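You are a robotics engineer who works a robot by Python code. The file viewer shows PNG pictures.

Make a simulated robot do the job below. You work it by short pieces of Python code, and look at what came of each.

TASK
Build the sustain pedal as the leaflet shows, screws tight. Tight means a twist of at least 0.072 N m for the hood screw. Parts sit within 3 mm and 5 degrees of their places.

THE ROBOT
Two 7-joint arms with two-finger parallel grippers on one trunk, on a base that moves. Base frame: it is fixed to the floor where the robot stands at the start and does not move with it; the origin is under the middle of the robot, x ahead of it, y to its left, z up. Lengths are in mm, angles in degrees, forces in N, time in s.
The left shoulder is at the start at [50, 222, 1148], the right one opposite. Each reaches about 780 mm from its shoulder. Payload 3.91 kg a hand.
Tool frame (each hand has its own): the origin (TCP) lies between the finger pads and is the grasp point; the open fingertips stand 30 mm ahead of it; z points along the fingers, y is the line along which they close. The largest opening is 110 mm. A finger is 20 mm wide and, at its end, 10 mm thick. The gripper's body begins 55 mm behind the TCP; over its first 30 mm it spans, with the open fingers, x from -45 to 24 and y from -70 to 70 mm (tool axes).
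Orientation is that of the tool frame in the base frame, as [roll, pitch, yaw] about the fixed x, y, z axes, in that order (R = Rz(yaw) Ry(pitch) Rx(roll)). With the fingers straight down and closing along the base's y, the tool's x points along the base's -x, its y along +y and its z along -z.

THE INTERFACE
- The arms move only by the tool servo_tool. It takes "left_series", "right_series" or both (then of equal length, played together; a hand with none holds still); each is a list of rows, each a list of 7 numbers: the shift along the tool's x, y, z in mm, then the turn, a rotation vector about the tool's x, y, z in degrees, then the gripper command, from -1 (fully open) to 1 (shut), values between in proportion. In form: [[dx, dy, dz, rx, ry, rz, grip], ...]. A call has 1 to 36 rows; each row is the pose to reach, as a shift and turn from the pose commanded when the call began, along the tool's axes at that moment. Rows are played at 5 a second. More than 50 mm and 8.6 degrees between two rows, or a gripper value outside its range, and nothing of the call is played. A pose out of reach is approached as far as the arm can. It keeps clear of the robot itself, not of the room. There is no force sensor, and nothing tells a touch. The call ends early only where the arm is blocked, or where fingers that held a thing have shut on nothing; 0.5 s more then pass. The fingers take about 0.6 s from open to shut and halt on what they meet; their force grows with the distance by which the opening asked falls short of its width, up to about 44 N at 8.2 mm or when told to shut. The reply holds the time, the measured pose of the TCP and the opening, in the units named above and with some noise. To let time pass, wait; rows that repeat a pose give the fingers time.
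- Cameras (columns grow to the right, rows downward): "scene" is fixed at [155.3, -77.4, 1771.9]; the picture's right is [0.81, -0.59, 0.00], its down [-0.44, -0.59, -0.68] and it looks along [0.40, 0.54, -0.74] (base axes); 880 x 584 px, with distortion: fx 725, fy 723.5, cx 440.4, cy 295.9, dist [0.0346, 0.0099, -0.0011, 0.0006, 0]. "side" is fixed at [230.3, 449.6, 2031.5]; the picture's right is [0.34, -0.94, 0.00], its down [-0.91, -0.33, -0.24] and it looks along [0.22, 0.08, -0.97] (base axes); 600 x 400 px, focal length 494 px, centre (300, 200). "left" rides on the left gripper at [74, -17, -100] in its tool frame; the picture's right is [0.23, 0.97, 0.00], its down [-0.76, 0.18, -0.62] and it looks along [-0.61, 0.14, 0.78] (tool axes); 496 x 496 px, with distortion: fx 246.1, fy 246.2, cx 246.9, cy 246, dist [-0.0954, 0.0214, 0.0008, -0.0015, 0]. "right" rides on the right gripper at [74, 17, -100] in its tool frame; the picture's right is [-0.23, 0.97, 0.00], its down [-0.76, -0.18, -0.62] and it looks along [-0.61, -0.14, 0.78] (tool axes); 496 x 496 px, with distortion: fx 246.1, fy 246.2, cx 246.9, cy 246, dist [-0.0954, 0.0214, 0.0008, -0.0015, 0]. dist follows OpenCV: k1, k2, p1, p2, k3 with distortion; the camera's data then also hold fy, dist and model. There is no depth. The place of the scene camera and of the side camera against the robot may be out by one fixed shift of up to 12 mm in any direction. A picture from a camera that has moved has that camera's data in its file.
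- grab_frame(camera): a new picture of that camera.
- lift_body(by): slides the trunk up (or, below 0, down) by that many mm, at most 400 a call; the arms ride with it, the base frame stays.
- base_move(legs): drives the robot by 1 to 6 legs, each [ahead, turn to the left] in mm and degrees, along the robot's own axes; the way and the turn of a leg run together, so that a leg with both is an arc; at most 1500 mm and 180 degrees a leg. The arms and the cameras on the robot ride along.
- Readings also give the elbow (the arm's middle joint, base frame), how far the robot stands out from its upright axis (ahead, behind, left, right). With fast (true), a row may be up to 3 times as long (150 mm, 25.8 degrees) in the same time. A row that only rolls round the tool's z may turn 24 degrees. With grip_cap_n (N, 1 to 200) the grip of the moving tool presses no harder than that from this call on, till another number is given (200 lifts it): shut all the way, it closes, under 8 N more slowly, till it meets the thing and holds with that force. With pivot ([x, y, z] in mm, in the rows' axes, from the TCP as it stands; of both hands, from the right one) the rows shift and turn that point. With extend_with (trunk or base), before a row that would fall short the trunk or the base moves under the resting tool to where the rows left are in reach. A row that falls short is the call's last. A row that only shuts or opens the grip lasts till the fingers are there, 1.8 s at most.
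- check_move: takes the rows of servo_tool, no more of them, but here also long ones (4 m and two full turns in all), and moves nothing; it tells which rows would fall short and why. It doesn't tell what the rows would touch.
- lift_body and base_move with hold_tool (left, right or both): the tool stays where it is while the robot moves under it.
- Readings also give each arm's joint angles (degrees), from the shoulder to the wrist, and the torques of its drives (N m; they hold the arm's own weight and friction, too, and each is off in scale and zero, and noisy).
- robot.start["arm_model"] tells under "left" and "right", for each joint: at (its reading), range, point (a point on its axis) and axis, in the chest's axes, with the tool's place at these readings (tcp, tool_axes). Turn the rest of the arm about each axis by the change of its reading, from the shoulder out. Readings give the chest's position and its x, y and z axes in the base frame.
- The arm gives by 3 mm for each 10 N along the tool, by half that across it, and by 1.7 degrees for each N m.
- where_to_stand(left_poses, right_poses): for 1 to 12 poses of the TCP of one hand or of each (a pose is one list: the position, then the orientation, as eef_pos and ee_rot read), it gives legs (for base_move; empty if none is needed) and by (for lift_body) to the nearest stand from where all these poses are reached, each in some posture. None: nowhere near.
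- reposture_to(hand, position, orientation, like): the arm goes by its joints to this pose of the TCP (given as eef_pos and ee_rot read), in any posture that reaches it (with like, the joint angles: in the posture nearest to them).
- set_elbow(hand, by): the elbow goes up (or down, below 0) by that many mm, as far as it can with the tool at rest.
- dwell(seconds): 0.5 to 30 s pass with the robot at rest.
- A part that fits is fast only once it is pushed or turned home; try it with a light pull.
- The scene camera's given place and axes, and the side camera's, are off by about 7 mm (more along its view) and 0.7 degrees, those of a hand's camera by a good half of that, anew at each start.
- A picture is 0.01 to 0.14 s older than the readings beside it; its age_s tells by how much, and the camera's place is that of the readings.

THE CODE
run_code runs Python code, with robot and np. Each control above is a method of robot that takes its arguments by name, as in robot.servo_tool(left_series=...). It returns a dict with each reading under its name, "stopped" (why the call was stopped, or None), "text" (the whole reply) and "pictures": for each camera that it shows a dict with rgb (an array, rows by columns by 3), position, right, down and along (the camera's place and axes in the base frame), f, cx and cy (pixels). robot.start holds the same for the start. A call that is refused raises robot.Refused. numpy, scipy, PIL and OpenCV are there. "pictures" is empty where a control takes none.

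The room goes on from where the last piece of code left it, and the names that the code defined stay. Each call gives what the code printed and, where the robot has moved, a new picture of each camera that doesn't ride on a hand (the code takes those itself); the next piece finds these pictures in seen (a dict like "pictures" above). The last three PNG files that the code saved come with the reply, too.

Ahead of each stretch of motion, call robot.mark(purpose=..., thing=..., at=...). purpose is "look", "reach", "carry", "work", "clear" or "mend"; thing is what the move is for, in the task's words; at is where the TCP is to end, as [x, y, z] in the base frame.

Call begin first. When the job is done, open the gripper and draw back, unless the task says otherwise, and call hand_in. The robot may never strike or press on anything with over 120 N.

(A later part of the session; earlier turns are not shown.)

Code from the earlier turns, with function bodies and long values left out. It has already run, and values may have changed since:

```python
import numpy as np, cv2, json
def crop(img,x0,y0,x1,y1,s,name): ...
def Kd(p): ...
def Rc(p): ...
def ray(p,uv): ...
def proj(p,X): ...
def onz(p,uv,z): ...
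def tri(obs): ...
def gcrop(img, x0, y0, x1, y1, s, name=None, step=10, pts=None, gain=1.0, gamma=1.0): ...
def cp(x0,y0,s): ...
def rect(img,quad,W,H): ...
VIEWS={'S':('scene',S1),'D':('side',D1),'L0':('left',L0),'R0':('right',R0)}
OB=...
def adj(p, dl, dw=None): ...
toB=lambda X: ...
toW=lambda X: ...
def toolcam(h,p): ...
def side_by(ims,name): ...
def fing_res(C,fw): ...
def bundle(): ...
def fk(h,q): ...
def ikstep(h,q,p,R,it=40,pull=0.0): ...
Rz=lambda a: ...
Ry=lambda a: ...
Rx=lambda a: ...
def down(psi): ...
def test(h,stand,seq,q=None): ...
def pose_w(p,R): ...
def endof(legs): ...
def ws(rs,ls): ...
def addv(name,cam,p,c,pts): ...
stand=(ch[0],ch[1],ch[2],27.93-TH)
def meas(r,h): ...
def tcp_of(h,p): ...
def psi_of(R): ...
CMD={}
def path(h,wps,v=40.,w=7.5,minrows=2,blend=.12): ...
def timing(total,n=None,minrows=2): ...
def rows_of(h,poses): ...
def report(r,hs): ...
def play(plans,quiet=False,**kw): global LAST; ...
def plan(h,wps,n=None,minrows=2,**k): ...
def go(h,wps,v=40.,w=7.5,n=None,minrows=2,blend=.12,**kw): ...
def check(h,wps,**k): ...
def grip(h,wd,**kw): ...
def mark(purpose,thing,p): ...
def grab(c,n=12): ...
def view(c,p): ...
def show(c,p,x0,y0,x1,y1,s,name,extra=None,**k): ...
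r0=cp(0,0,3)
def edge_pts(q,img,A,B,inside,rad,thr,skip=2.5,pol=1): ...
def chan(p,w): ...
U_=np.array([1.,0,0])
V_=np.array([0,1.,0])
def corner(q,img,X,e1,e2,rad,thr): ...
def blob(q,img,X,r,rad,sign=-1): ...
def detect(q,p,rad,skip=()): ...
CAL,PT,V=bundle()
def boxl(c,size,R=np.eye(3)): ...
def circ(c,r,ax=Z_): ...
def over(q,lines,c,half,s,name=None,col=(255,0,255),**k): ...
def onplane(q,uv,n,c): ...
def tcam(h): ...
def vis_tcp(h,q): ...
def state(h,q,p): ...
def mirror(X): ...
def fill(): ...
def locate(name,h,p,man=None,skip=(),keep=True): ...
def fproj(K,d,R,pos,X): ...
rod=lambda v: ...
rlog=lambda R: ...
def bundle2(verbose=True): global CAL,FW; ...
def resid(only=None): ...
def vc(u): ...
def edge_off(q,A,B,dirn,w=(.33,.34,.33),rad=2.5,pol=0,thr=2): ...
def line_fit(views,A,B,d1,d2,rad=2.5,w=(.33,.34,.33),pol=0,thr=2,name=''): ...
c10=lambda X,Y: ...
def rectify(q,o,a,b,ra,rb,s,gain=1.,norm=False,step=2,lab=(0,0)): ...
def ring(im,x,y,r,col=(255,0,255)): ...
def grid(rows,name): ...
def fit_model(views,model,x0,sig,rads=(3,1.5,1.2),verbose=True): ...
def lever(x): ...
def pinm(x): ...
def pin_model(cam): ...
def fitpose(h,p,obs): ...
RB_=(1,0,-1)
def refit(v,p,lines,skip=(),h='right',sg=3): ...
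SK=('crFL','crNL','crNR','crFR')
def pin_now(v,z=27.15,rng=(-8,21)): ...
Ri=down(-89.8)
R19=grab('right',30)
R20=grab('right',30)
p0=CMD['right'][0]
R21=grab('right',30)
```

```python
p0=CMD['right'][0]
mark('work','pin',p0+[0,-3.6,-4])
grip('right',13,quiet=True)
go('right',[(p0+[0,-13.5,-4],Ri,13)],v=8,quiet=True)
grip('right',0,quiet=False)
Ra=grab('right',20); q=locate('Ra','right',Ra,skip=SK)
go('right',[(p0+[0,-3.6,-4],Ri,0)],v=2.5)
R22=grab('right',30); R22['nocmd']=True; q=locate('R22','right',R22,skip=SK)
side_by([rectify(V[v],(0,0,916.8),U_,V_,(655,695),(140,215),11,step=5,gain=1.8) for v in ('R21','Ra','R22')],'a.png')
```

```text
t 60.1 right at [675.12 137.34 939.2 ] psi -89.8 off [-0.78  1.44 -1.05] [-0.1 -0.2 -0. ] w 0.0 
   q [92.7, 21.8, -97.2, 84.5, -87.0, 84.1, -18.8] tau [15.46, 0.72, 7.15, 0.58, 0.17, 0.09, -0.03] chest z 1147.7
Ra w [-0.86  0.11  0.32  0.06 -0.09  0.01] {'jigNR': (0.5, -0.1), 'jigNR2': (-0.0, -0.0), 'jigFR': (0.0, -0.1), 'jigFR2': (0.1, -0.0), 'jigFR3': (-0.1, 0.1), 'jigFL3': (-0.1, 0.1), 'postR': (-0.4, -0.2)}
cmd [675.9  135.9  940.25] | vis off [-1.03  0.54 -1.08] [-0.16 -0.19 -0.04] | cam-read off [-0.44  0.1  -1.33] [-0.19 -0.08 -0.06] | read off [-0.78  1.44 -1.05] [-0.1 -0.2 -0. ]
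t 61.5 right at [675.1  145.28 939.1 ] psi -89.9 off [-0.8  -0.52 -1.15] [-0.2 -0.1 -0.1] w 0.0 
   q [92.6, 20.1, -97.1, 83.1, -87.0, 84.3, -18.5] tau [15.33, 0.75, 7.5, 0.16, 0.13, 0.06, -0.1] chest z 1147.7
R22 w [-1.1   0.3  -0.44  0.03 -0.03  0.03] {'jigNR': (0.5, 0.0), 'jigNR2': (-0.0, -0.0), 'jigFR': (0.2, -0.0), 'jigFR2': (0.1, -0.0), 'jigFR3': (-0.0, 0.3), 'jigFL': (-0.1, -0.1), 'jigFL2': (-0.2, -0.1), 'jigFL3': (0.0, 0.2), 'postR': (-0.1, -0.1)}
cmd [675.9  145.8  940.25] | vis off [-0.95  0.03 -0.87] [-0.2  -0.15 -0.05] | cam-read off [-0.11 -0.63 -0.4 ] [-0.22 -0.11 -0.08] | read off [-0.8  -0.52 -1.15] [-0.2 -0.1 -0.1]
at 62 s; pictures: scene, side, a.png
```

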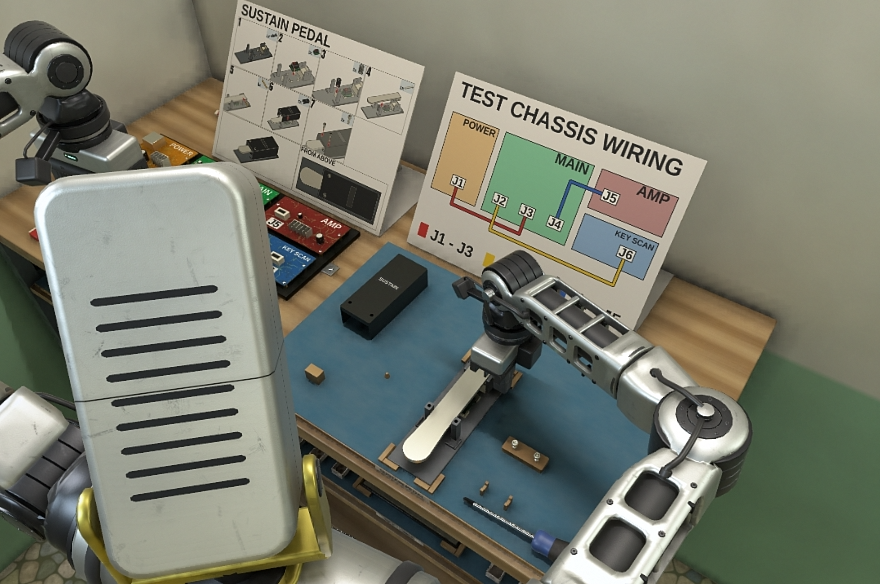

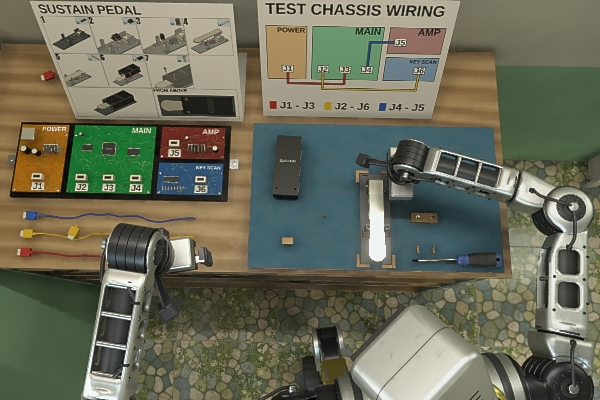

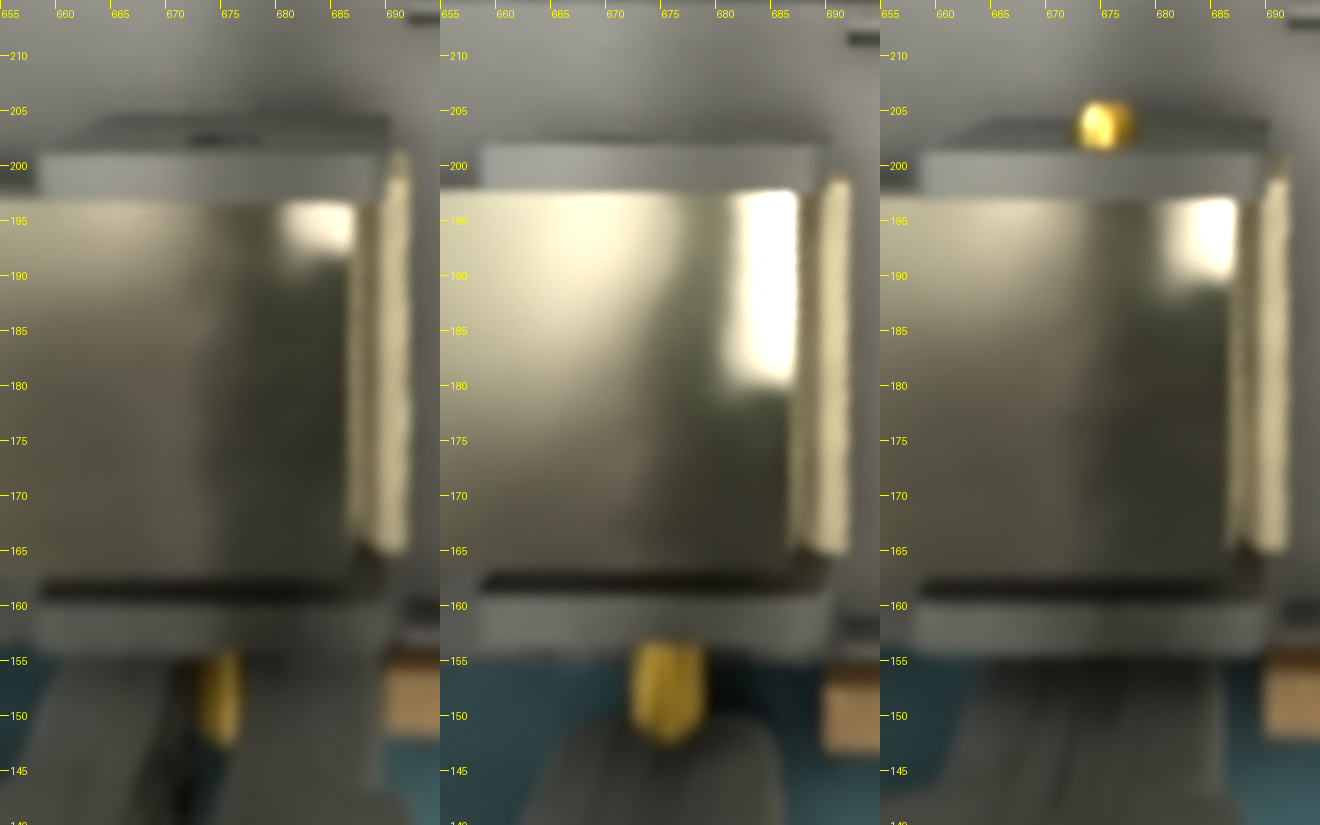

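```python
p0=CMD['right'][0]
wait=np.array([610,-20,985.])
mark('clear','pin',wait)
go('right',[(p0+[0,-25,14],None,0,20),(wait,down(0),20)],v=35)
Rw=grab('right',20); locate('Rw','right',Rw,skip=SK)
pl=np.array([630,435,1090.]); Rl_=down(-2.7)
q=test('left',stand,[('pre',pl,Rl_)],q=np.array([89,24,-92,60,90,-87,24.]))
pw=pose_w(pl,Rl_)
mark('reach','hood',(722,390,940))
r=robot.reposture_to(hand='left',position=[float(x) for x in pw[:3]],orientation=[float(x) for x in pw[3:]],like=[float(x) for x in q]); LAST=r
CMD['left']=[pl,Rl_,110.]; report(r,['left','right'])
L2=grab('left',20); locate('L2','left',L2,skip=SK)
show('left',L2,0,0,496,330,3,'a.png',gain=1.2,step=20)
```

```text
t 65.3 right at [609.79 -21.33 984.4 ] psi 0.2 off [-0.21 -1.33 -0.6 ] [-0.   0.1  0.2] w 17.9 
   q [98.2, 55.0, -94.7, 115.6, -84.9, 89.8, -110.9] tau [11.81, -0.44, 7.25, -0.15, 0.21, 0.14, -0.11] chest z 1148.7
Rw w [-0.12 -0.7   1.84 -0.    0.11 -0.  ] {'jigFR': (0.3, -0.3), 'jigFR2': (0.0, 0.2), 'jigFR3': (-0.2, -0.2)}
cmd [610. -20. 985.] | vis off [-0.85  0.16 -0.5 ] [-0.07  0.05  0.25] | cam-read off [-0.34  0.74 -2.21] [-0.1  -0.05  0.25] | read off [-0.21 -1.33 -0.6 ] [-0.   0.1  0.2]
pre          [ 110.   43.  -95.   86.  104. -100.   31.] err 0.0 0.0 worst 0.0 elbow [ 385.  578. 1225.]
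t 69.3 left at [ 630.47  433.95 1090.6 ] psi -2.5 off [ 0.47 -1.05  0.6 ] [ 0.2  -0.11  0.2 ] w 110.0 
   q [107.3, 43.1, -90.7, 85.8, 101.7, -102.0, 32.2] tau [12.57, -0.88, 6.19, -1.37, 0.02, -0.02, 0.06] chest z 1148.3
t 69.3 right at [610.23 -21.27 984.5 ] psi 0.1 off [ 0.23 -1.27 -0.5 ] [-0.1  0.1  0.1] w 17.9 
   q [98.3, 54.9, -94.7, 115.4, -84.8, 89.9, -110.9] tau [11.51, 0.27, 7.07, 0.14, 0.19, 0.09, -0.08] chest z 1148.3
L2 w [-0.45 -0.45 -0.07 -0.   -0.02  0.03] {'blkNR': (-0.2, -0.2), 'blkNL': (0.2, -0.0), 'jigFR': (-0.1, -0.0), 'jigFR3': (-0.1, -0.0), 'blkFR': (-0.3, 0.3), 'jigFL': (0.1, 0.0), 'jigFL2': (0.1, -0.2), 'jigFL3': (0.1, 0.0), 'blkFL': (0.1, 0.3)}
cmd [ 630.  435. 1090.] | vis off [ 0.83 -0.49  0.09] [ 0.19 -0.09  0.12] | cam-read off [ 1.37 -0.24  0.13] [ 0.2  -0.07  0.09] | read off [ 0.47 -1.05  0.6 ] [ 0.2  -0.11  0.2 ]
at 69 s; pictures: scene, side, a.png
```

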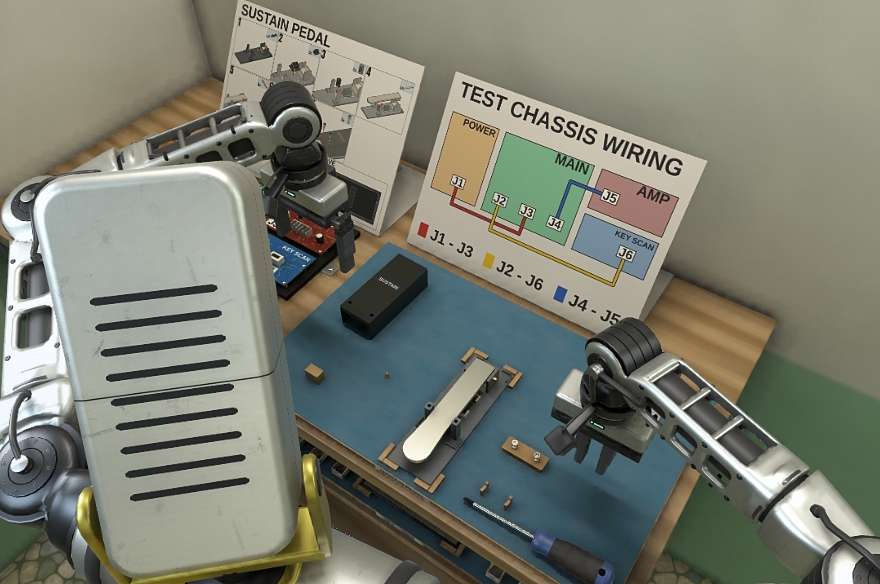

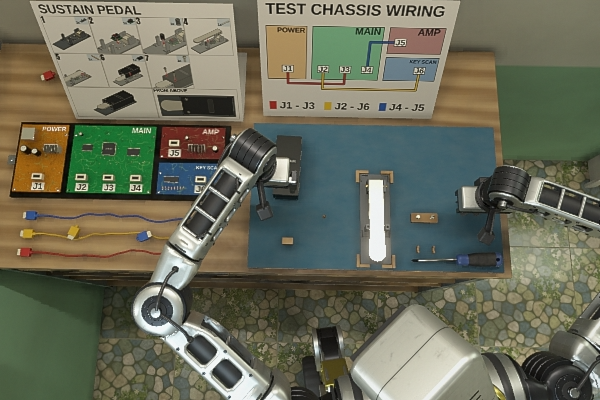

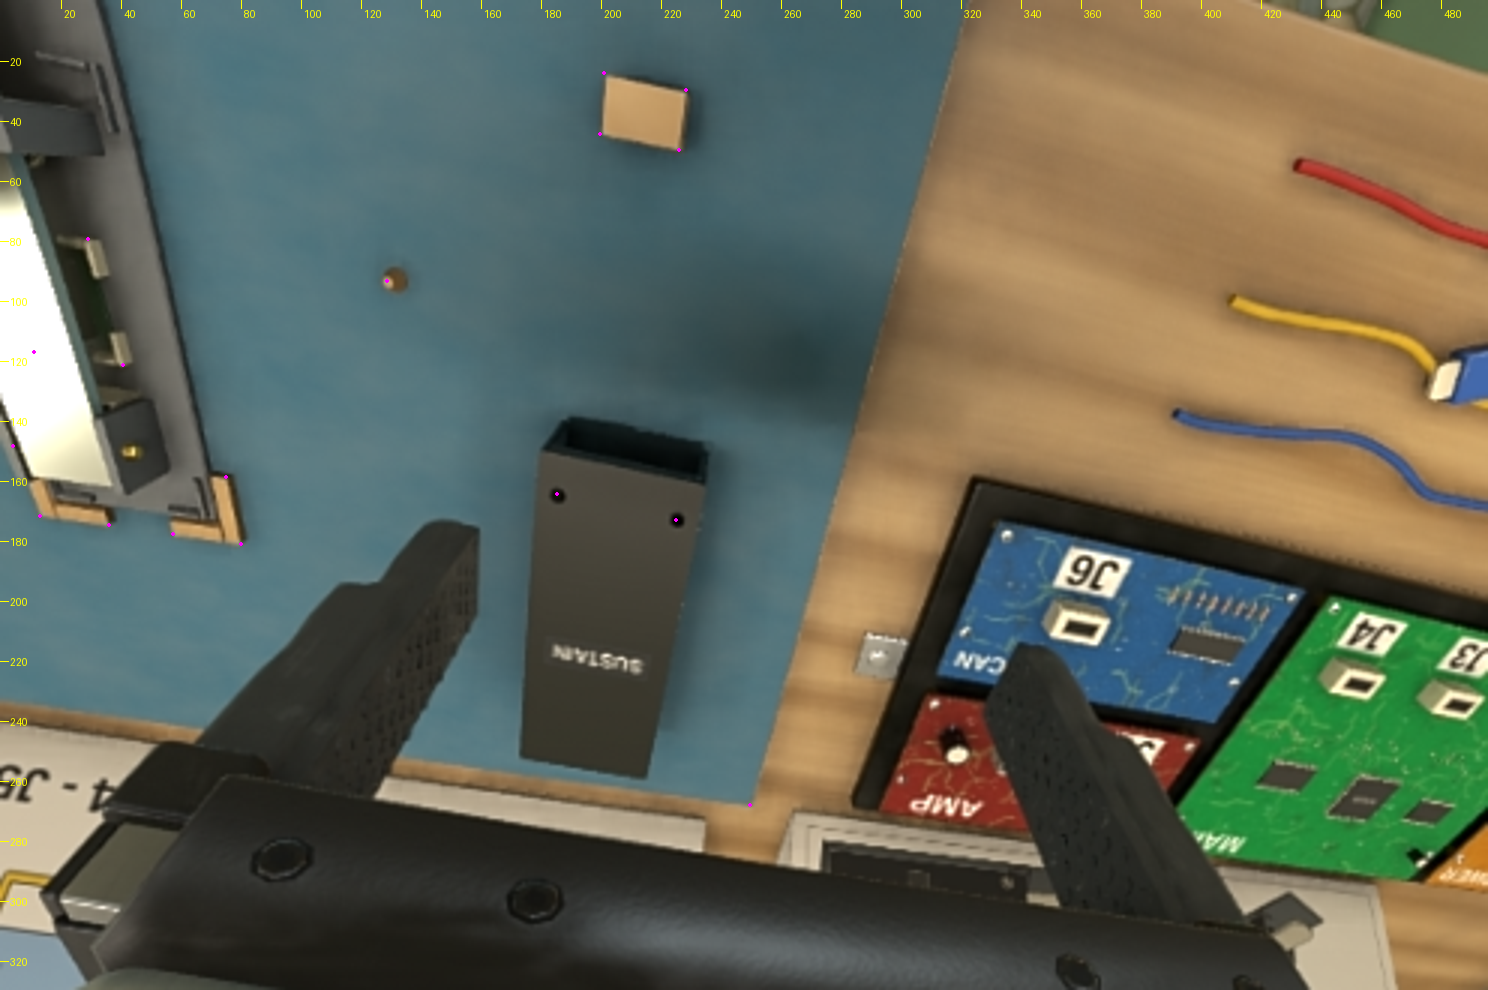

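```python
for n in ('R15',):
    VIEWS.pop(n,None)
    for k in OB: OB[k].pop(n,None)
for n in ('hoodHR0','hoodHL0'):
    Y=blob(V['L2'],chan(L2,(.33,.34,.33)),toB(PT[n]),2.4,3); OB[n]['L2']=proj(V['L2'],toW(Y))
OB['cone']['L2']=r0(387,283)
bundle2(); resid(('post','hood','mat','blk','cone','sc'))
def hoodm(x):
    o=x[:3]; R=Rz(x[3])@Ry(x[4])@Rx(x[5]); w=x[6]/2; h=x[7]/2; P=lambda a,b: o+R@[a,b,0]; E={}; G=(.33,.34,.33)
    E['front']=(P(-h,-w+3),P(-h,w-3),R[:,0],G,0,2); E['rear']=(P(h,-w+3),P(h,w-3),-R[:,0],G,0,2)
    for i,(a,b) in enumerate(((-h+3,-30),(-30,20),(20,h-3))):
        E['L%d'%i]=(P(a,w),P(b,w),-R[:,1],RB_,1,2); E['R%d'%i]=(P(a,-w),P(b,-w),R[:,1],RB_,1,2)
    return E
cs_=toB(onz(V['L2'],[r0(541,450),r0(706,484),r0(646,779),r0(520,758)],932.2)); print(cs_)
xh=fit_model({'L2':None,'S2':None,'D':['front','rear','L0','L1','L2']},hoodm,np.r_[cs_.mean(0),-2.7,0,0,62,148],np.array([3,3,2,2,.01,.01,2,4]))
RH=Rz(xh[3]); HH={n:RH.T@(toB(PT[n])-xh[:3]) for n in ('hoodHR0','hoodHL0')}; print(HH)
side_by([gcrop(L2['rgb'],0,0,100,190,5,gain=1.5),gcrop(L2['rgb'],165,125,245,205,9,gain=3,gamma=.8)],'a.png')
```

```text
chi2 432 of 583 L [-2.47  1.33 -3.45 -0.08  0.06  0.11] R [ 1.42  0.65  5.24 -0.21 -0.42 -0.02] fw [-0.23  1.06  0.09] coff {'left': array([ 0.92, -0.25,  0.3 ]), 'right': array([-0.38, -0.11, -0.12])}
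postR    [575.14 159.83 934.09] 
postL    [575.48 203.95 934.17] R13[ 0.8 -0.1]
cone     [605.96 301.7  899.3 ] 
matNL    [482.84 479.42 890.6 ] 
matFL    [840.68 477.1  890.59] 
matFR    [ 838.81 -116.72  890.59] 
matNR    [ 481.24 -113.28  890.59] 
blkNL    [536.06 399.37 911.26] 
blkNR    [535.96 374.95 911.22] 
blkFR    [551.27 374.93 911.18] 
blkFL    [551.45 399.48 911.25] 
hoodHR0  [661.86 371.17 932.24] 
hoodHL0  [663.81 415.22 932.24] 
scL      [605.14  83.93 910.33] 
scR      [604.88  49.7  910.33] 
[[646.12 364.64 932.2 ]
 [648.31 423.53 932.2 ]
 [793.21 417.15 932.2 ]
 [790.73 357.86 932.2 ]]
[720.57 390.63 931.17  -2.53   0.    -0.    60.28 145.43]
L2 front 50 -0.04/0.08; L2 rear 37 0.15/0.13; L2 L0 31 0.08/0.07; L2 R0 32 0.09/0.05; L2 L1 33 0.04/0.05; L2 R1 34 0.00/0.07; L2 L2 27 -0.00/0.07; L2 R2 28 -0.11/0.07; S2 front 30 -0.08/0.06; S2 rear 28 -0.12/0.08; S2 L0 21 -0.00/0.05; S2 R0 22 -0.01/0.08; S2 L1 26 -0.02/0.05; S2 R1 26 0.02/0.06; S2 L2 25 -0.06/0.06; S2 R2 24 -0.02/0.25; D front 22 0.21/0.11; D rear 21 -0.02/0.14; D L0 15 -0.00/0.14; D L1 19 -0.04/0.07; D L2 18 -0.08/0.10
{'hoodHR0': array([-57.79, -22.03,   1.07]), 'hoodHL0': array([-57.79,  22.05,   1.07])}
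at 69 s; pictures: a.png
```

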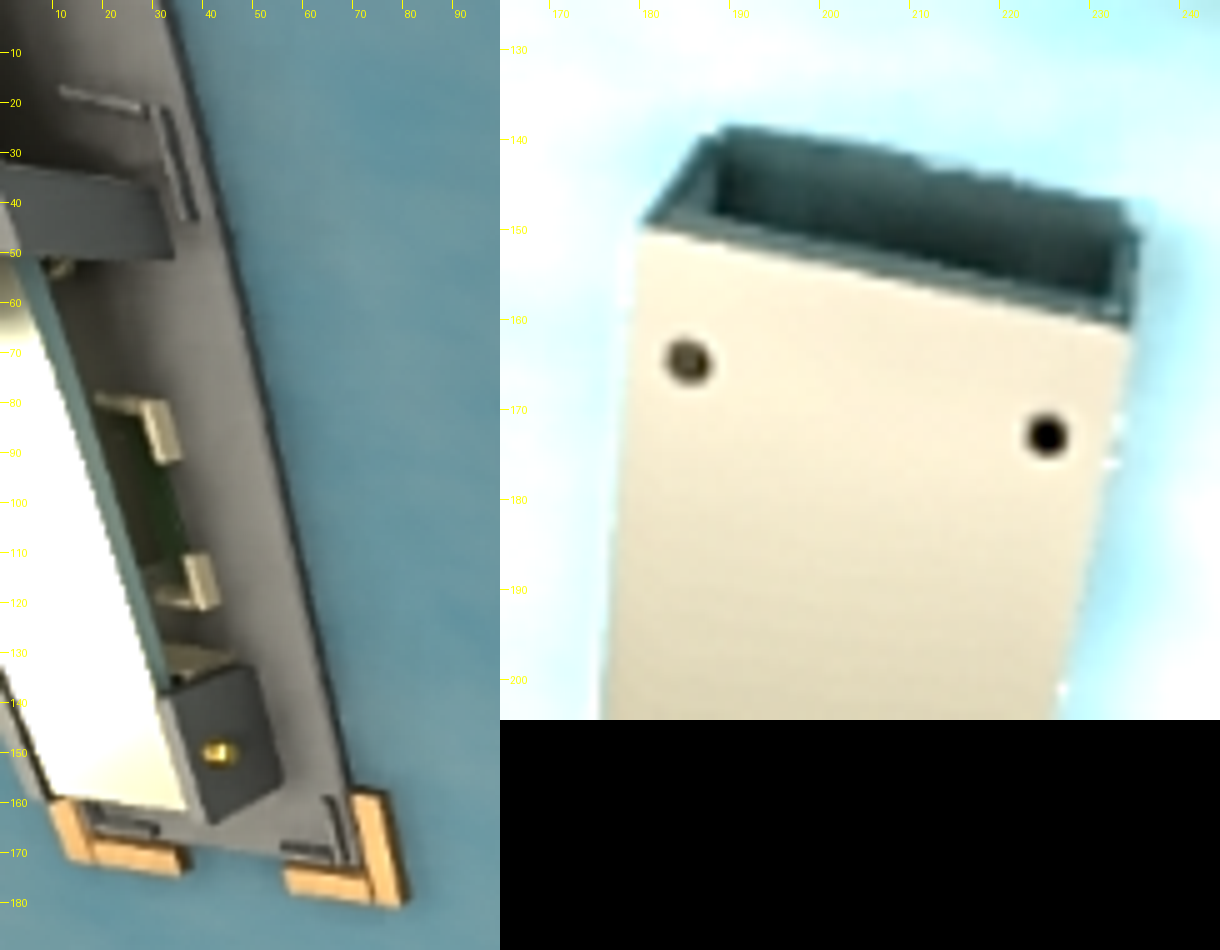

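```python
Rh=down(-2.53); hg=np.array([720.6,390.6,940.2])-[.8,-.3,.2]
mark('reach','hood',hg)
go('left',[(hg+[0,0,48],Rh,86),(hg,Rh,78,20)],v=35)
L3=grab('left',20); locate('L3','left',L3,skip=SK)
grip('left',0,grip_cap_n=25)
L4=grab('left',20); q=locate('L4','left',L4,skip=SK)
show('left',L4,0,0,496,330,3,'a.png',gain=1.3,step=20)
def holes(v,z,guess,r=2.5):
    return np.array([blob(V[v],chan(V[v],(.33,.34,.33)),np.r_[g[:2],z],r,6) for g in guess])
g=[toB(PT['hoodHR0']),toB(PT['hoodHL0'])]
print(holes('L3',932.2,g)); print(holes('L4',932.2,g))
```

```text
t 71.5 left at [719.57 390.46 939.1 ] psi -2.6 off [-0.23 -0.44 -0.9 ] [ 0.   -0.   -0.07] w 77.8 
   q [90.7, 25.3, -95.2, 62.5, 92.8, -86.0, 25.6] tau [14.95, 0.5, 5.51, -0.34, -0.04, 0.11, 0.04] chest z 1148.8
nothing found
t 72.8 left at [719.6  390.56 939.1 ] psi -2.6 off [-0.2  -0.34 -0.9 ] [ 0.   -0.   -0.07] w 59.9 
   q [90.6, 25.3, -95.2, 62.6, 92.8, -85.9, 25.6] tau [15.08, -0.15, 5.43, -0.83, 0.04, 0.0, 0.0] chest z 1148.8
nothing found
Traceback (most recent call last):
  File "code51", line 12, in <module>
    print(holes('L3',932.2,g)); print(holes('L4',932.2,g))
          ~~~~~^^^^^^^^^^^^^^
  File "code51", line 10, in holes
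    return np.array([blob(V[v],chan(V[v],(.33,.34,.33)),np.r_[g[:2],z],r,6) for g in guess])
                          ~^^^
KeyError: 'L3'
at 73 s; pictures: scene, side, a.png
```

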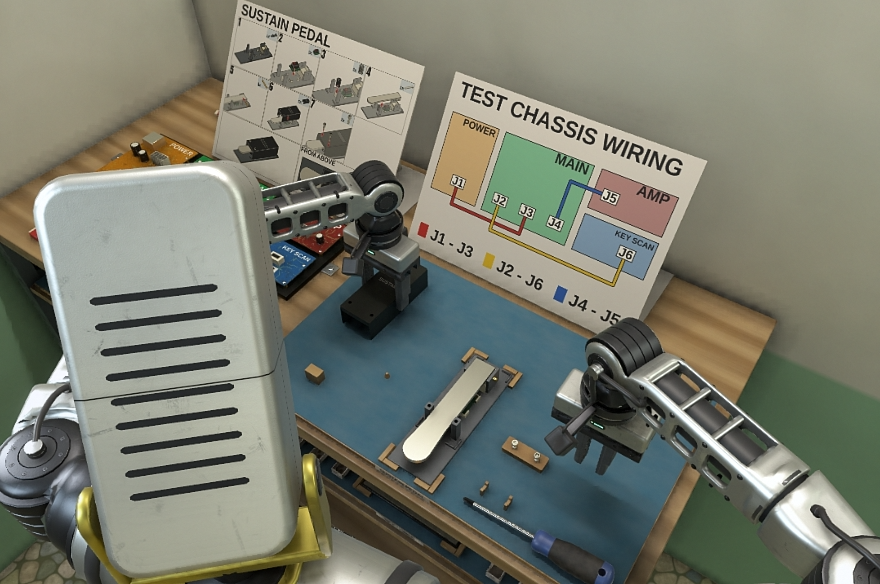

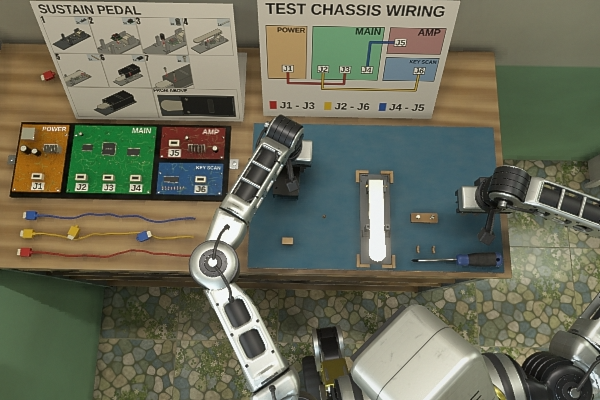

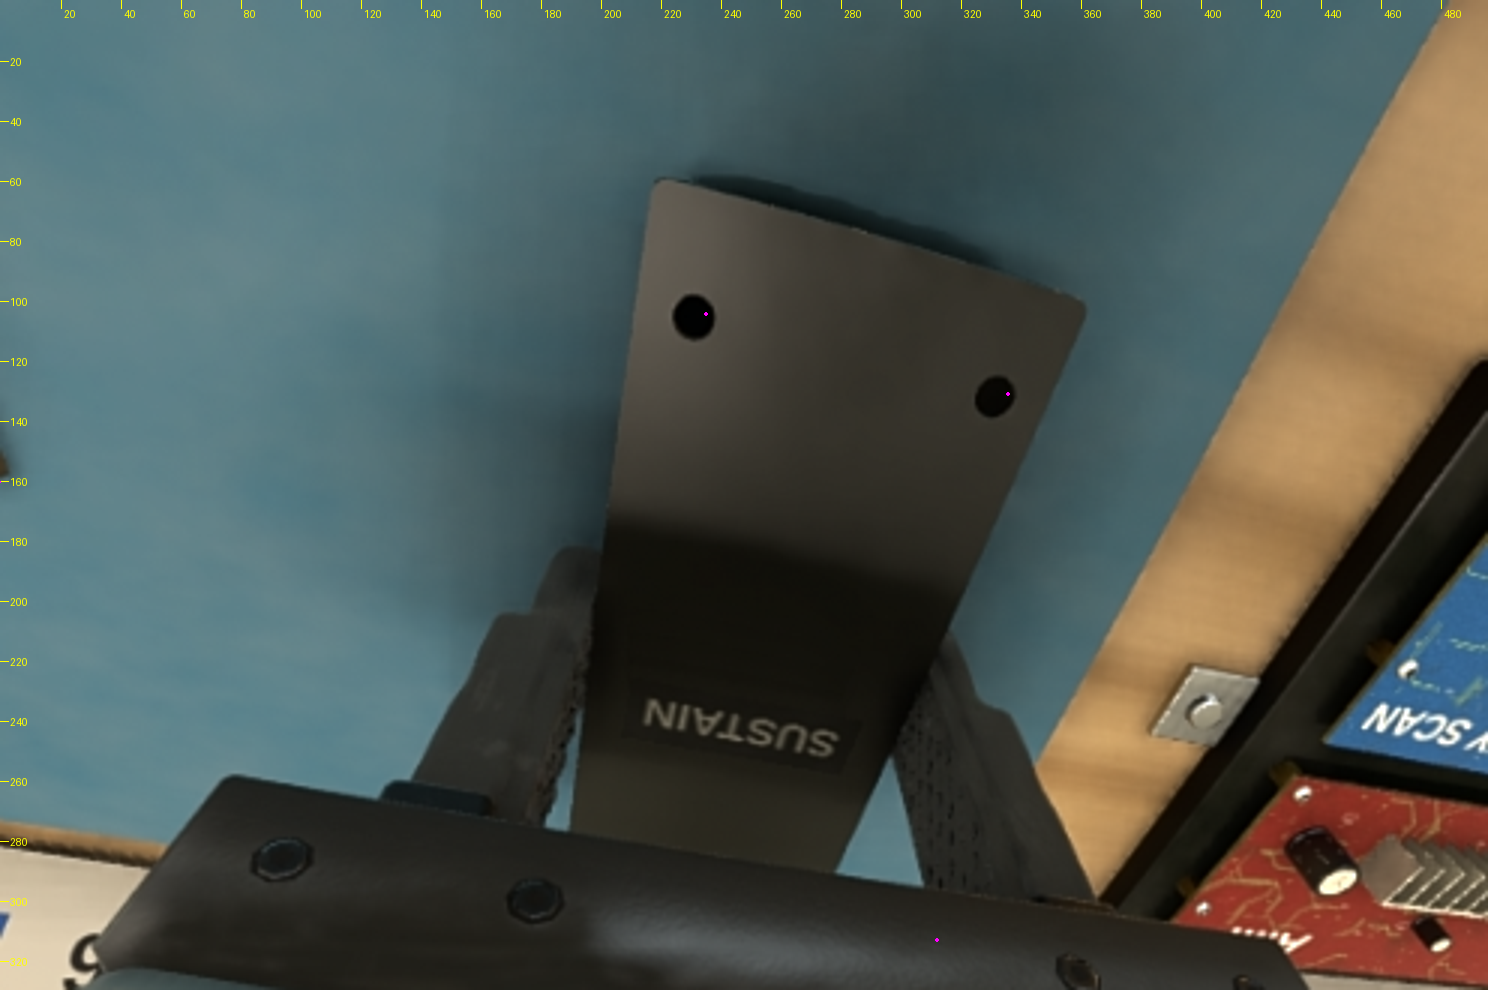

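```python
V['L3']=fitpose('left',L3,{})[0]
hh=holes('L3',932.2,g,2.8); print(hh,np.linalg.norm(hh[0]-hh[1]))
locate('L3','left',L3,{n:proj(V['L3'],toW(x)) for n,x in zip(('hoodHR0','hoodHL0'),hh)},skip=SK)
V['L4']=dict(V['L3']); V['L4']['rgb']=L4['rgb']
hh=holes('L4',932.2,g,2.8); print(hh,np.linalg.norm(hh[0]-hh[1]))
pv,Rv=vis_tcp('left',V['L4']); HT=(hh-pv)@Rv; print('holes in tool',HT)
fit_model({'L4':['front','L0','R0','L2','R2']},hoodm,np.r_[xh[:2],932.2,xh[3:]],np.array([3,3,.01,2,.01,.01,2,.01]))
PR,PL=toB(PT['postR']),toB(PT['postL']); pm=(PR+PL)/2; print(PR,PL)
Rh=down(-.25); tgt=np.r_[pm[:2],937.1]-Rh@HT.mean(0)-[.5,-.3,0]; print(tgt)
p0=CMD['left'][0]
wp=[(p0+[0,0,64],None,0,20),(tgt+[0,0,62],Rh,0),(tgt+[0,0,44],Rh,0,12)]
t=check('left',wp,v=30); assert 'every row' in t
mark('carry','hood',tgt)
go('left',wp,v=30)
L5=grab('left',20); q=locate('L5','left',L5,skip=SK+('postL','postR'))
show('left',L5,0,0,496,330,3,'a.png',gain=1.3,step=20)
Rx_=grab('right',20); V['Rx']=dict(V['Rw']); V['Rx']['rgb']=Rx_['rgb']; S8=grab('scene',20)
side_by([gcrop(S8['rgb'],390,320,530,470,5,gain=1.6),gcrop(Rx_['rgb'],376,0,496,200,3.75,gain=1.8,step=20)],'b.png')
```

```text
[[661.91 370.96 932.2 ]
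 [663.85 414.99 932.2 ]] 44.07237123281794
L3 w [-1.2   0.95  0.45  0.04  0.02  0.05] {'hoodHR0': (0.0, -0.0), 'hoodHL0': (0.0, 0.0)}
cmd [719.8 390.9 940. ] | vis off [ 0.77 -0.4   0.14] [-0.03  0.   -0.12] | cam-read off [ 1.61 -1.84 -0.31] [-0.07 -0.   -0.17] | read off [-0.23 -0.44 -0.9 ] [ 0.   -0.   -0.07]
[[661.88 371.04 932.2 ]
 [663.83 415.17 932.2 ]] 44.167582385622964
holes in tool [[ 57.73 -22.14   7.95]
 [ 57.82  22.03   7.93]]
[720.31 390.51 932.2   -2.55   0.    -0.    60.19 145.43]
L4 front 128 0.01/0.20; L4 L0 90 0.11/0.06; L4 R0 98 0.09/0.06; L4 L2 28 -0.16/0.11; L4 R2 28 -0.12/0.07
[575.14 159.83 934.09] [575.48 203.95 934.17]
[632.58 181.99 945.04]
15 rows: every row is in reach
t 76.2 left at [633.51 182.98 989.3 ] psi -0.6 off [0.93 0.98 0.26] [ 0.    0.1  -0.35] w 59.9 
   q [97.6, 9.3, -94.0, 82.0, 98.0, -88.5, 62.8] tau [13.81, -0.08, 6.48, -1.58, 0.12, -0.05, -0.05] chest z 1147.8
nothing found
at 76 s; pictures: scene, side, a.png, b.png
```

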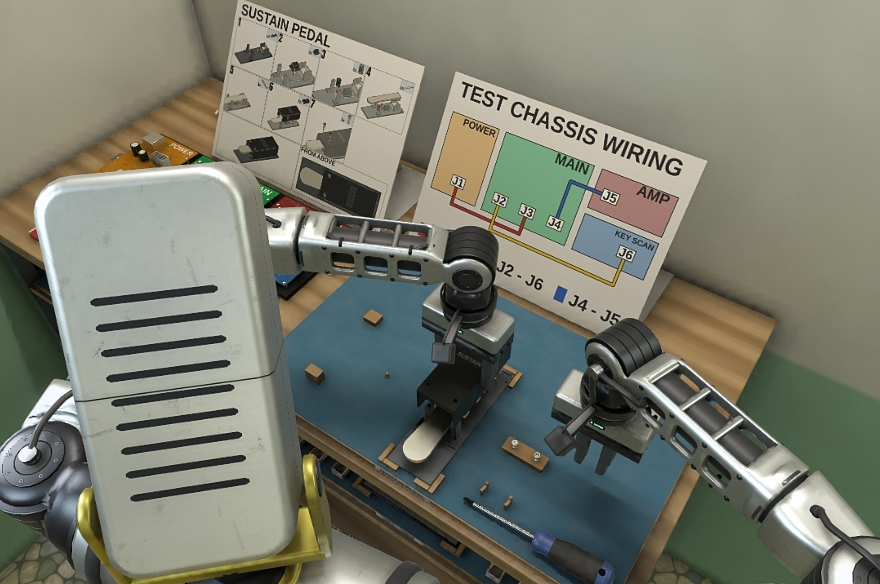

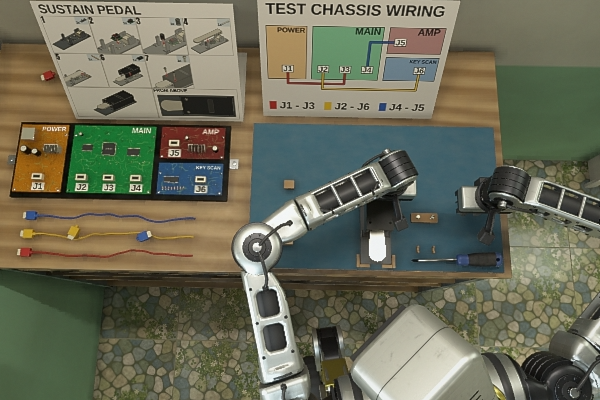

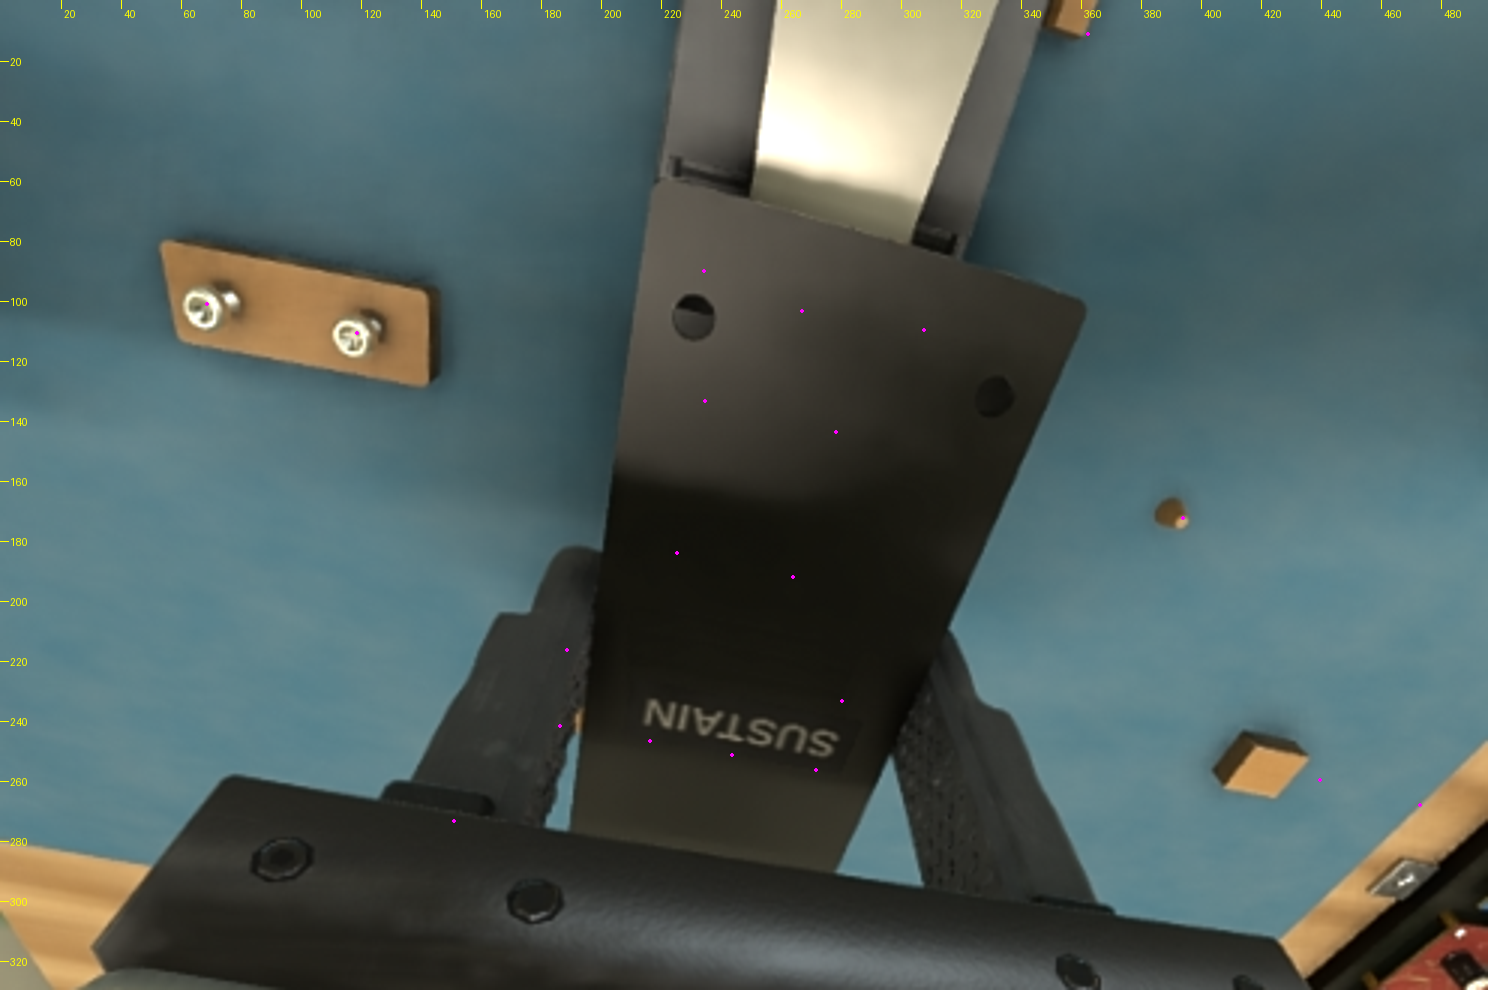

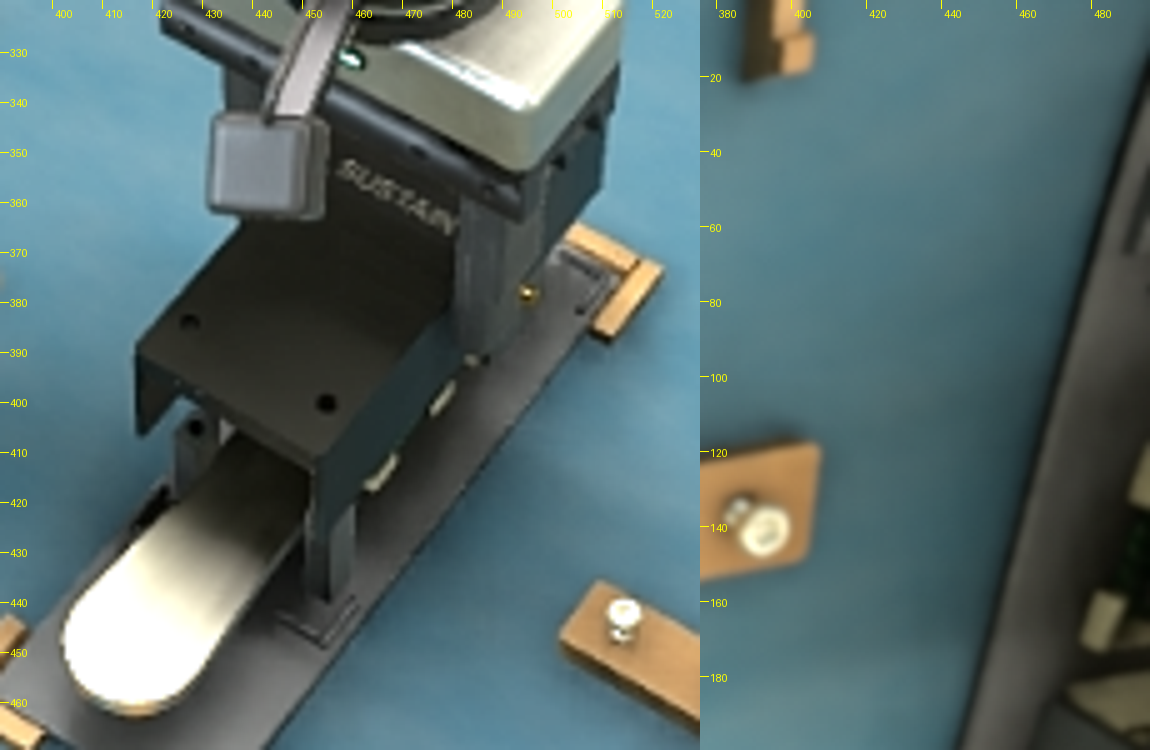

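```python
V['L5']=fitpose('left',L5,{'cone':r0(1182,522),'scL':r0(351,339),'scR':r0(202,308),'jigNL2':r0(1083,40)})[0]
Y=corner(V['L5'],chan(L5,(1,0,-.5)),toB(PT['jigNL2']),-U_*5,-V_*8,2,6); print(Y,toB(PT['jigNL2']))
q=locate('L5','left',L5,{'cone':r0(1182,522),'scL':r0(351,339),'scR':r0(202,308),'jigNL2':proj(V['L5'],toW(Y))},skip=SK+('postL','postR'))
for v in ('L5','R9','R10','R18','R21','R22','R2','R4','L0','R1'):
    print(v,'plate R',edge_off(V[v],(522,145.8,896.1),(552,145.7,896.1),V_,RB_,pol=-1),'L',edge_off(V[v],(522,217.8,896.1),(552,217.7,896.1),V_,RB_,pol=1))
pv,Rv=vis_tcp('left',q); H=pv+HT@Rv.T; print('holes',H,'\nseen',holes('L5',H[0,2],H,2.8)[1] if False else '')
print('pixel shift of holes',proj(V['L4'],toW(hh)),r0(694,317),r0(994,396))
V['S8']=adj(S8,CAL['scene']); print('scene',[blob(V['S8'],chan(S8,(.33,.34,.33))*2,x,2.8,3) for x in H],blob(V['S8'],chan(S8,(.33,.34,.33)),PL,2.3,3))
side_by([over(q,[],toB(PT[n]),14,22) for n in('scR','scL')],'a.png')
```

```text
[516.84 227.16 896.74] [517.12 227.23 896.74]
L5 w [-1.24  0.52 -1.04 -0.   -0.03 -0.03] {'cone': (-0.3, -0.2), 'scL': (0.4, -0.4), 'scR': (-0.1, 0.3), 'jigNL2': (0.2, 0.1)}
cmd [632.58 181.99 989.04] | vis off [ 0.99  1.05 -0.08] [ 0.02  0.15 -0.34] | cam-read off [1.93 0.21 0.93] [ 0.04  0.19 -0.31] | read off [0.93 0.98 0.26] [ 0.    0.1  -0.35]
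L5 plate R [ 0.34 -0.41  0.04  0.65] L [ 0.1  -0.46  0.04  1.  ]
R9 plate R [2.18 8.55 0.01 0.12] L [ 1.12 -0.63  0.02  1.  ]
R10 plate R [2.32 7.71 0.07 0.16] L [ 1.22 -0.32  0.03  0.98]
R18 plate R [0.23 0.04 0.02 0.91] L None
R21 plate R [2.18 5.18 0.14 0.23] L [ 0.42 -0.5   0.02  0.34]
R22 plate R [1.81 2.71 0.04 0.1 ] L [-0.04  1.02  0.01  0.1 ]
R2 plate R [-0.02 -0.08  0.04  1.  ] L None
R4 plate R [-0.26 -0.09  0.02  0.31] L None
L0 plate R [0.63 0.28 0.15 1.  ] L [ 0.65 -0.16  0.07  0.93]
R1 plate R [ 0.33 -0.23  0.07  0.76] L [ 0.6  -0.58  0.08  0.95]
holes [[575.6  161.5  981.16]
 [575.96 205.66 981.2 ]] 
seen 
pixel shift of holes [[230.91 105.43]
 [331.14 131.89]] [230.83 105.17] [330.83 131.5 ]
scene [array([575.44, 161.57, 981.16]), array([576.93, 206.02, 981.2 ])] [575.47 203.71 934.17]
at 76 s; pictures: a.png
```

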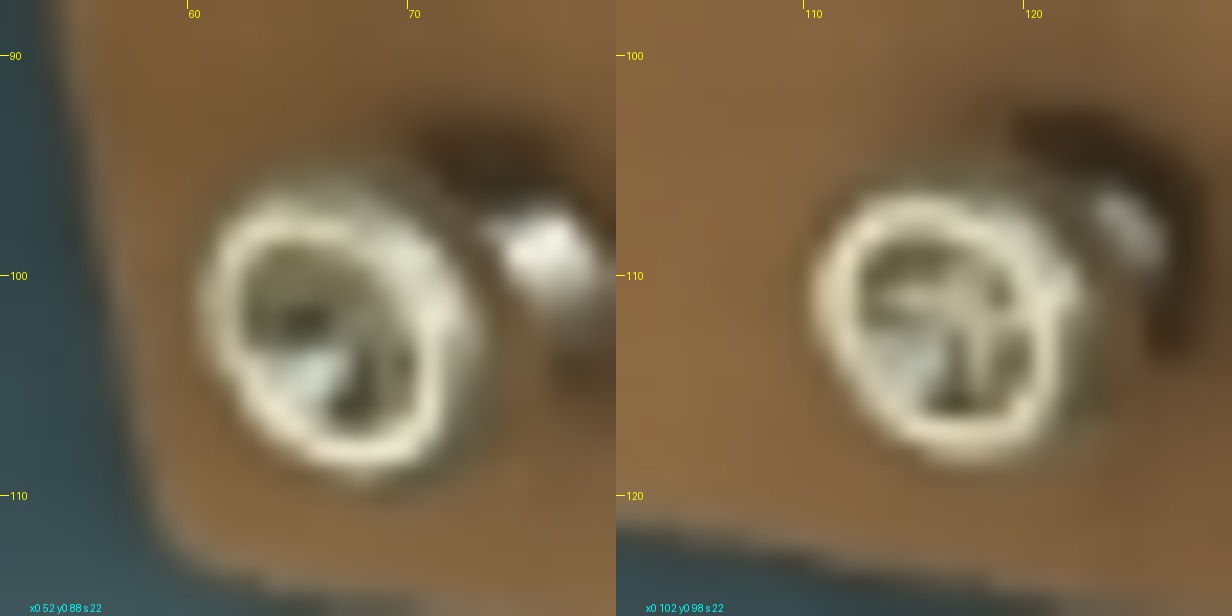

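```python
def track(vref,p,h,names,half=7,search=6,q0=None):
    """match patches around known points of a reference view into picture p (level planes)"""
    qa=V[vref]; qb=q0 or fitpose(h,p,{})[0]; out={}
    for n in names:
        X=toB(PT[n]); X=toB(onz(qa,OB[n][vref],X[2])) if vref in OB.get(n,{}) else X; st=.2
        def patch(q,hh):
            g=np.arange(-hh,hh+1e-6,st); A,B=np.meshgrid(g,g); uv=proj(q,toW(X+np.c_[A.ravel(),B.ravel(),0*A.ravel()])).astype(np.float32)
            if uv.min()<-8 or uv.max()>503: return None
            return cv2.remap(q['rgb'].astype(np.float32),uv[:,0].reshape(A.shape),uv[:,1].reshape(A.shape),cv2.INTER_CUBIC,borderMode=cv2.BORDER_REPLICATE)
        a,b=patch(qa,half),patch(qb,half+search)
        if a is None or b is None: continue
        m=cv2.matchTemplate(b,a,cv2.TM_CCOEFF_NORMED); j,i=np.unravel_index(m.argmax(),m.shape)
        if m.max()>.8: out[n]=proj(qb,toW(X+[i*st-search,j*st-search,0]))
    return out
p0=CMD['left'][0]; Rh=down(-.05)
go('left',[(p0+[-.45,-1.65,-3.5],Rh,0)],v=3)
L6=grab('left',20); q=locate('L6','left',L6,track('L5',L6,'left',['cone','scL','scR'],half=5,search=4),skip=SK+('postL','postR'))
pv,Rv=vis_tcp('left',q); H=pv+HT@Rv.T; print(H-[PR,PL])
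e=(H-[PR,PL]).mean(0)*[1,1,0]
if np.abs(e).max()<.7:
    p0=CMD['left'][0]
    go('left',[(p0-e*.6+[0,0,-12],Rh,0,4),(p0-e*.6+[0,0,-(H[0,2]-937.1)-.8],Rh,0,8)],v=6)
    L7=grab('left',40); L7['nocmd']=True; q=locate('L7','left',L7,track('L5',L7,'left',['cone','scL','scR'],half=5,search=4),skip=SK+('postL','postR'))
    pv,Rv=vis_tcp('left',q); H=pv+HT@Rv.T; print(H-[PR,PL])
    side_by([over(q,circ(x,2.3),x,14,20,gain=5) for x in(PR,PL)],'a.png')
    S9=grab('scene',20); gcrop(S9['rgb'],390,330,530,480,6,'b.png',gain=1.6)
```

```text
t 77.0 left at [630.9  180.92 984.6 ] psi -0.0 off [-1.23  0.57 -0.94] [0.2  0.2  0.05] w 59.9 
   q [97.2, 9.0, -94.2, 82.1, 97.6, -88.1, 63.7] tau [13.8, 1.0, 6.36, -1.04, 0.01, 0.08, 0.0] chest z 1147.9
L6 w [-1.74 -0.09 -0.15  0.08  0.03  0.02] {'cone': (-0.2, -0.0), 'scL': (0.6, -0.5), 'scR': (-0.2, 0.2)}
cmd [632.13 180.34 985.54] | vis off [ 0.23  0.15 -0.62] [0.1  0.21 0.  ] | cam-read off [ 1.91 -0.5  -0.5 ] [ 0.02  0.21 -0.01] | read off [-1.23  0.57 -0.94] [0.2  0.2  0.05]
[[-0.55 -1.41 43.05]
 [-0.94 -1.36 43.07]]
at 77 s; pictures: scene, side
```

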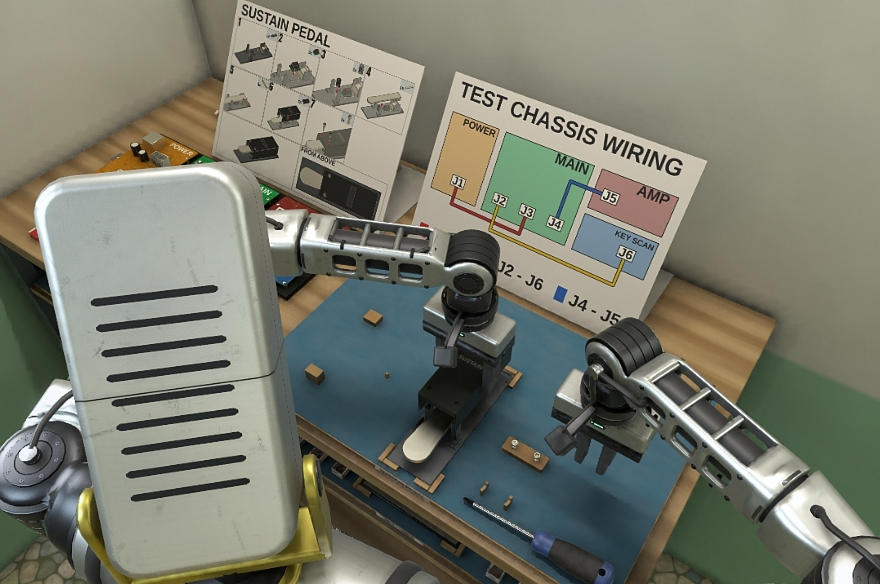

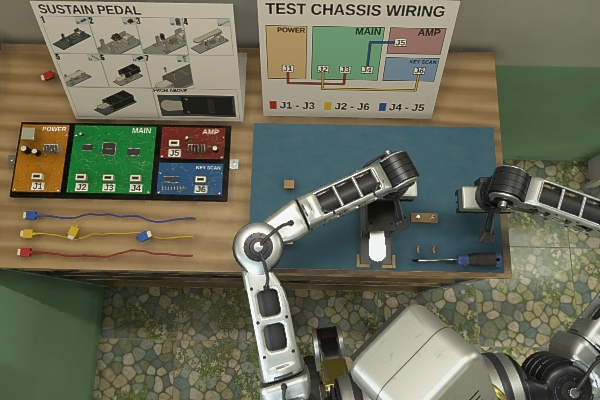

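```python
S9=grab('scene',20); V['S9']=adj(S9,CAL['scene']); print('scene',np.array([blob(V['S9'],chan(S9,(.33,.34,.33))*2,x,2.8,3) for x in H])-[PR,PL])
for v in ('L5','L6'):
    print(v,'plate R',edge_off(V[v],(522,145.8,896.1),(552,145.7,896.1),V_,RB_,pol=-1),'L',edge_off(V[v],(522,217.8,896.1),(552,217.7,896.1),V_,RB_,pol=1))
```

```text
scene [[ 0.88  0.04 43.05]
 [ 0.43 -0.63 43.07]]
L5 plate R [ 0.34 -0.41  0.04  0.65] L [ 0.1  -0.46  0.04  1.  ]
L6 plate R [ 0.06 -0.37  0.03  0.67] L [-0.22 -0.4   0.03  1.  ]
at 77 s; pictures: none, as the robot has not moved
```

```python
L6b=grab('left',20); print(np.abs(L6b['rgb']-L6['rgb']).mean(),L6b['position'],L6['position'])
ta,tb=track('L5',L6,'left',['cone','scL','scR'],5,4),track('L5',L6b,'left',['cone','scL','scR'],5,4); print(ta,tb)
side_by([over(V['S8'],circ(x,2.8),x,8,24,gain=3) for x in vis_tcp('left',V['L5'])[0]+HT@vis_tcp('left',V['L5'])[1].T]+[over(V['S9'],circ(x,2.8),x,8,24,gain=3) for x in H],'a.png')
f=lambda v: rectify(V[v],(0,0,902),V_,U_,(140,225),(548,572),12,step=5,gain=2)
grid([[f('L5')],[f('L6')],[f('R1')]],'b.png')
```

```text
0.3907804 [ 476.8  336.5 1085.3] [ 476.8  336.5 1085.3]
{'cone': array([396.72, 178.58]), 'scL': array([117.79, 115.02]), 'scR': array([ 67.31, 104.05])} {'cone': array([396.72, 178.58]), 'scL': array([117.79, 115.02]), 'scR': array([ 67.31, 104.05])}
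at 77 s; pictures: a.png, b.png
```

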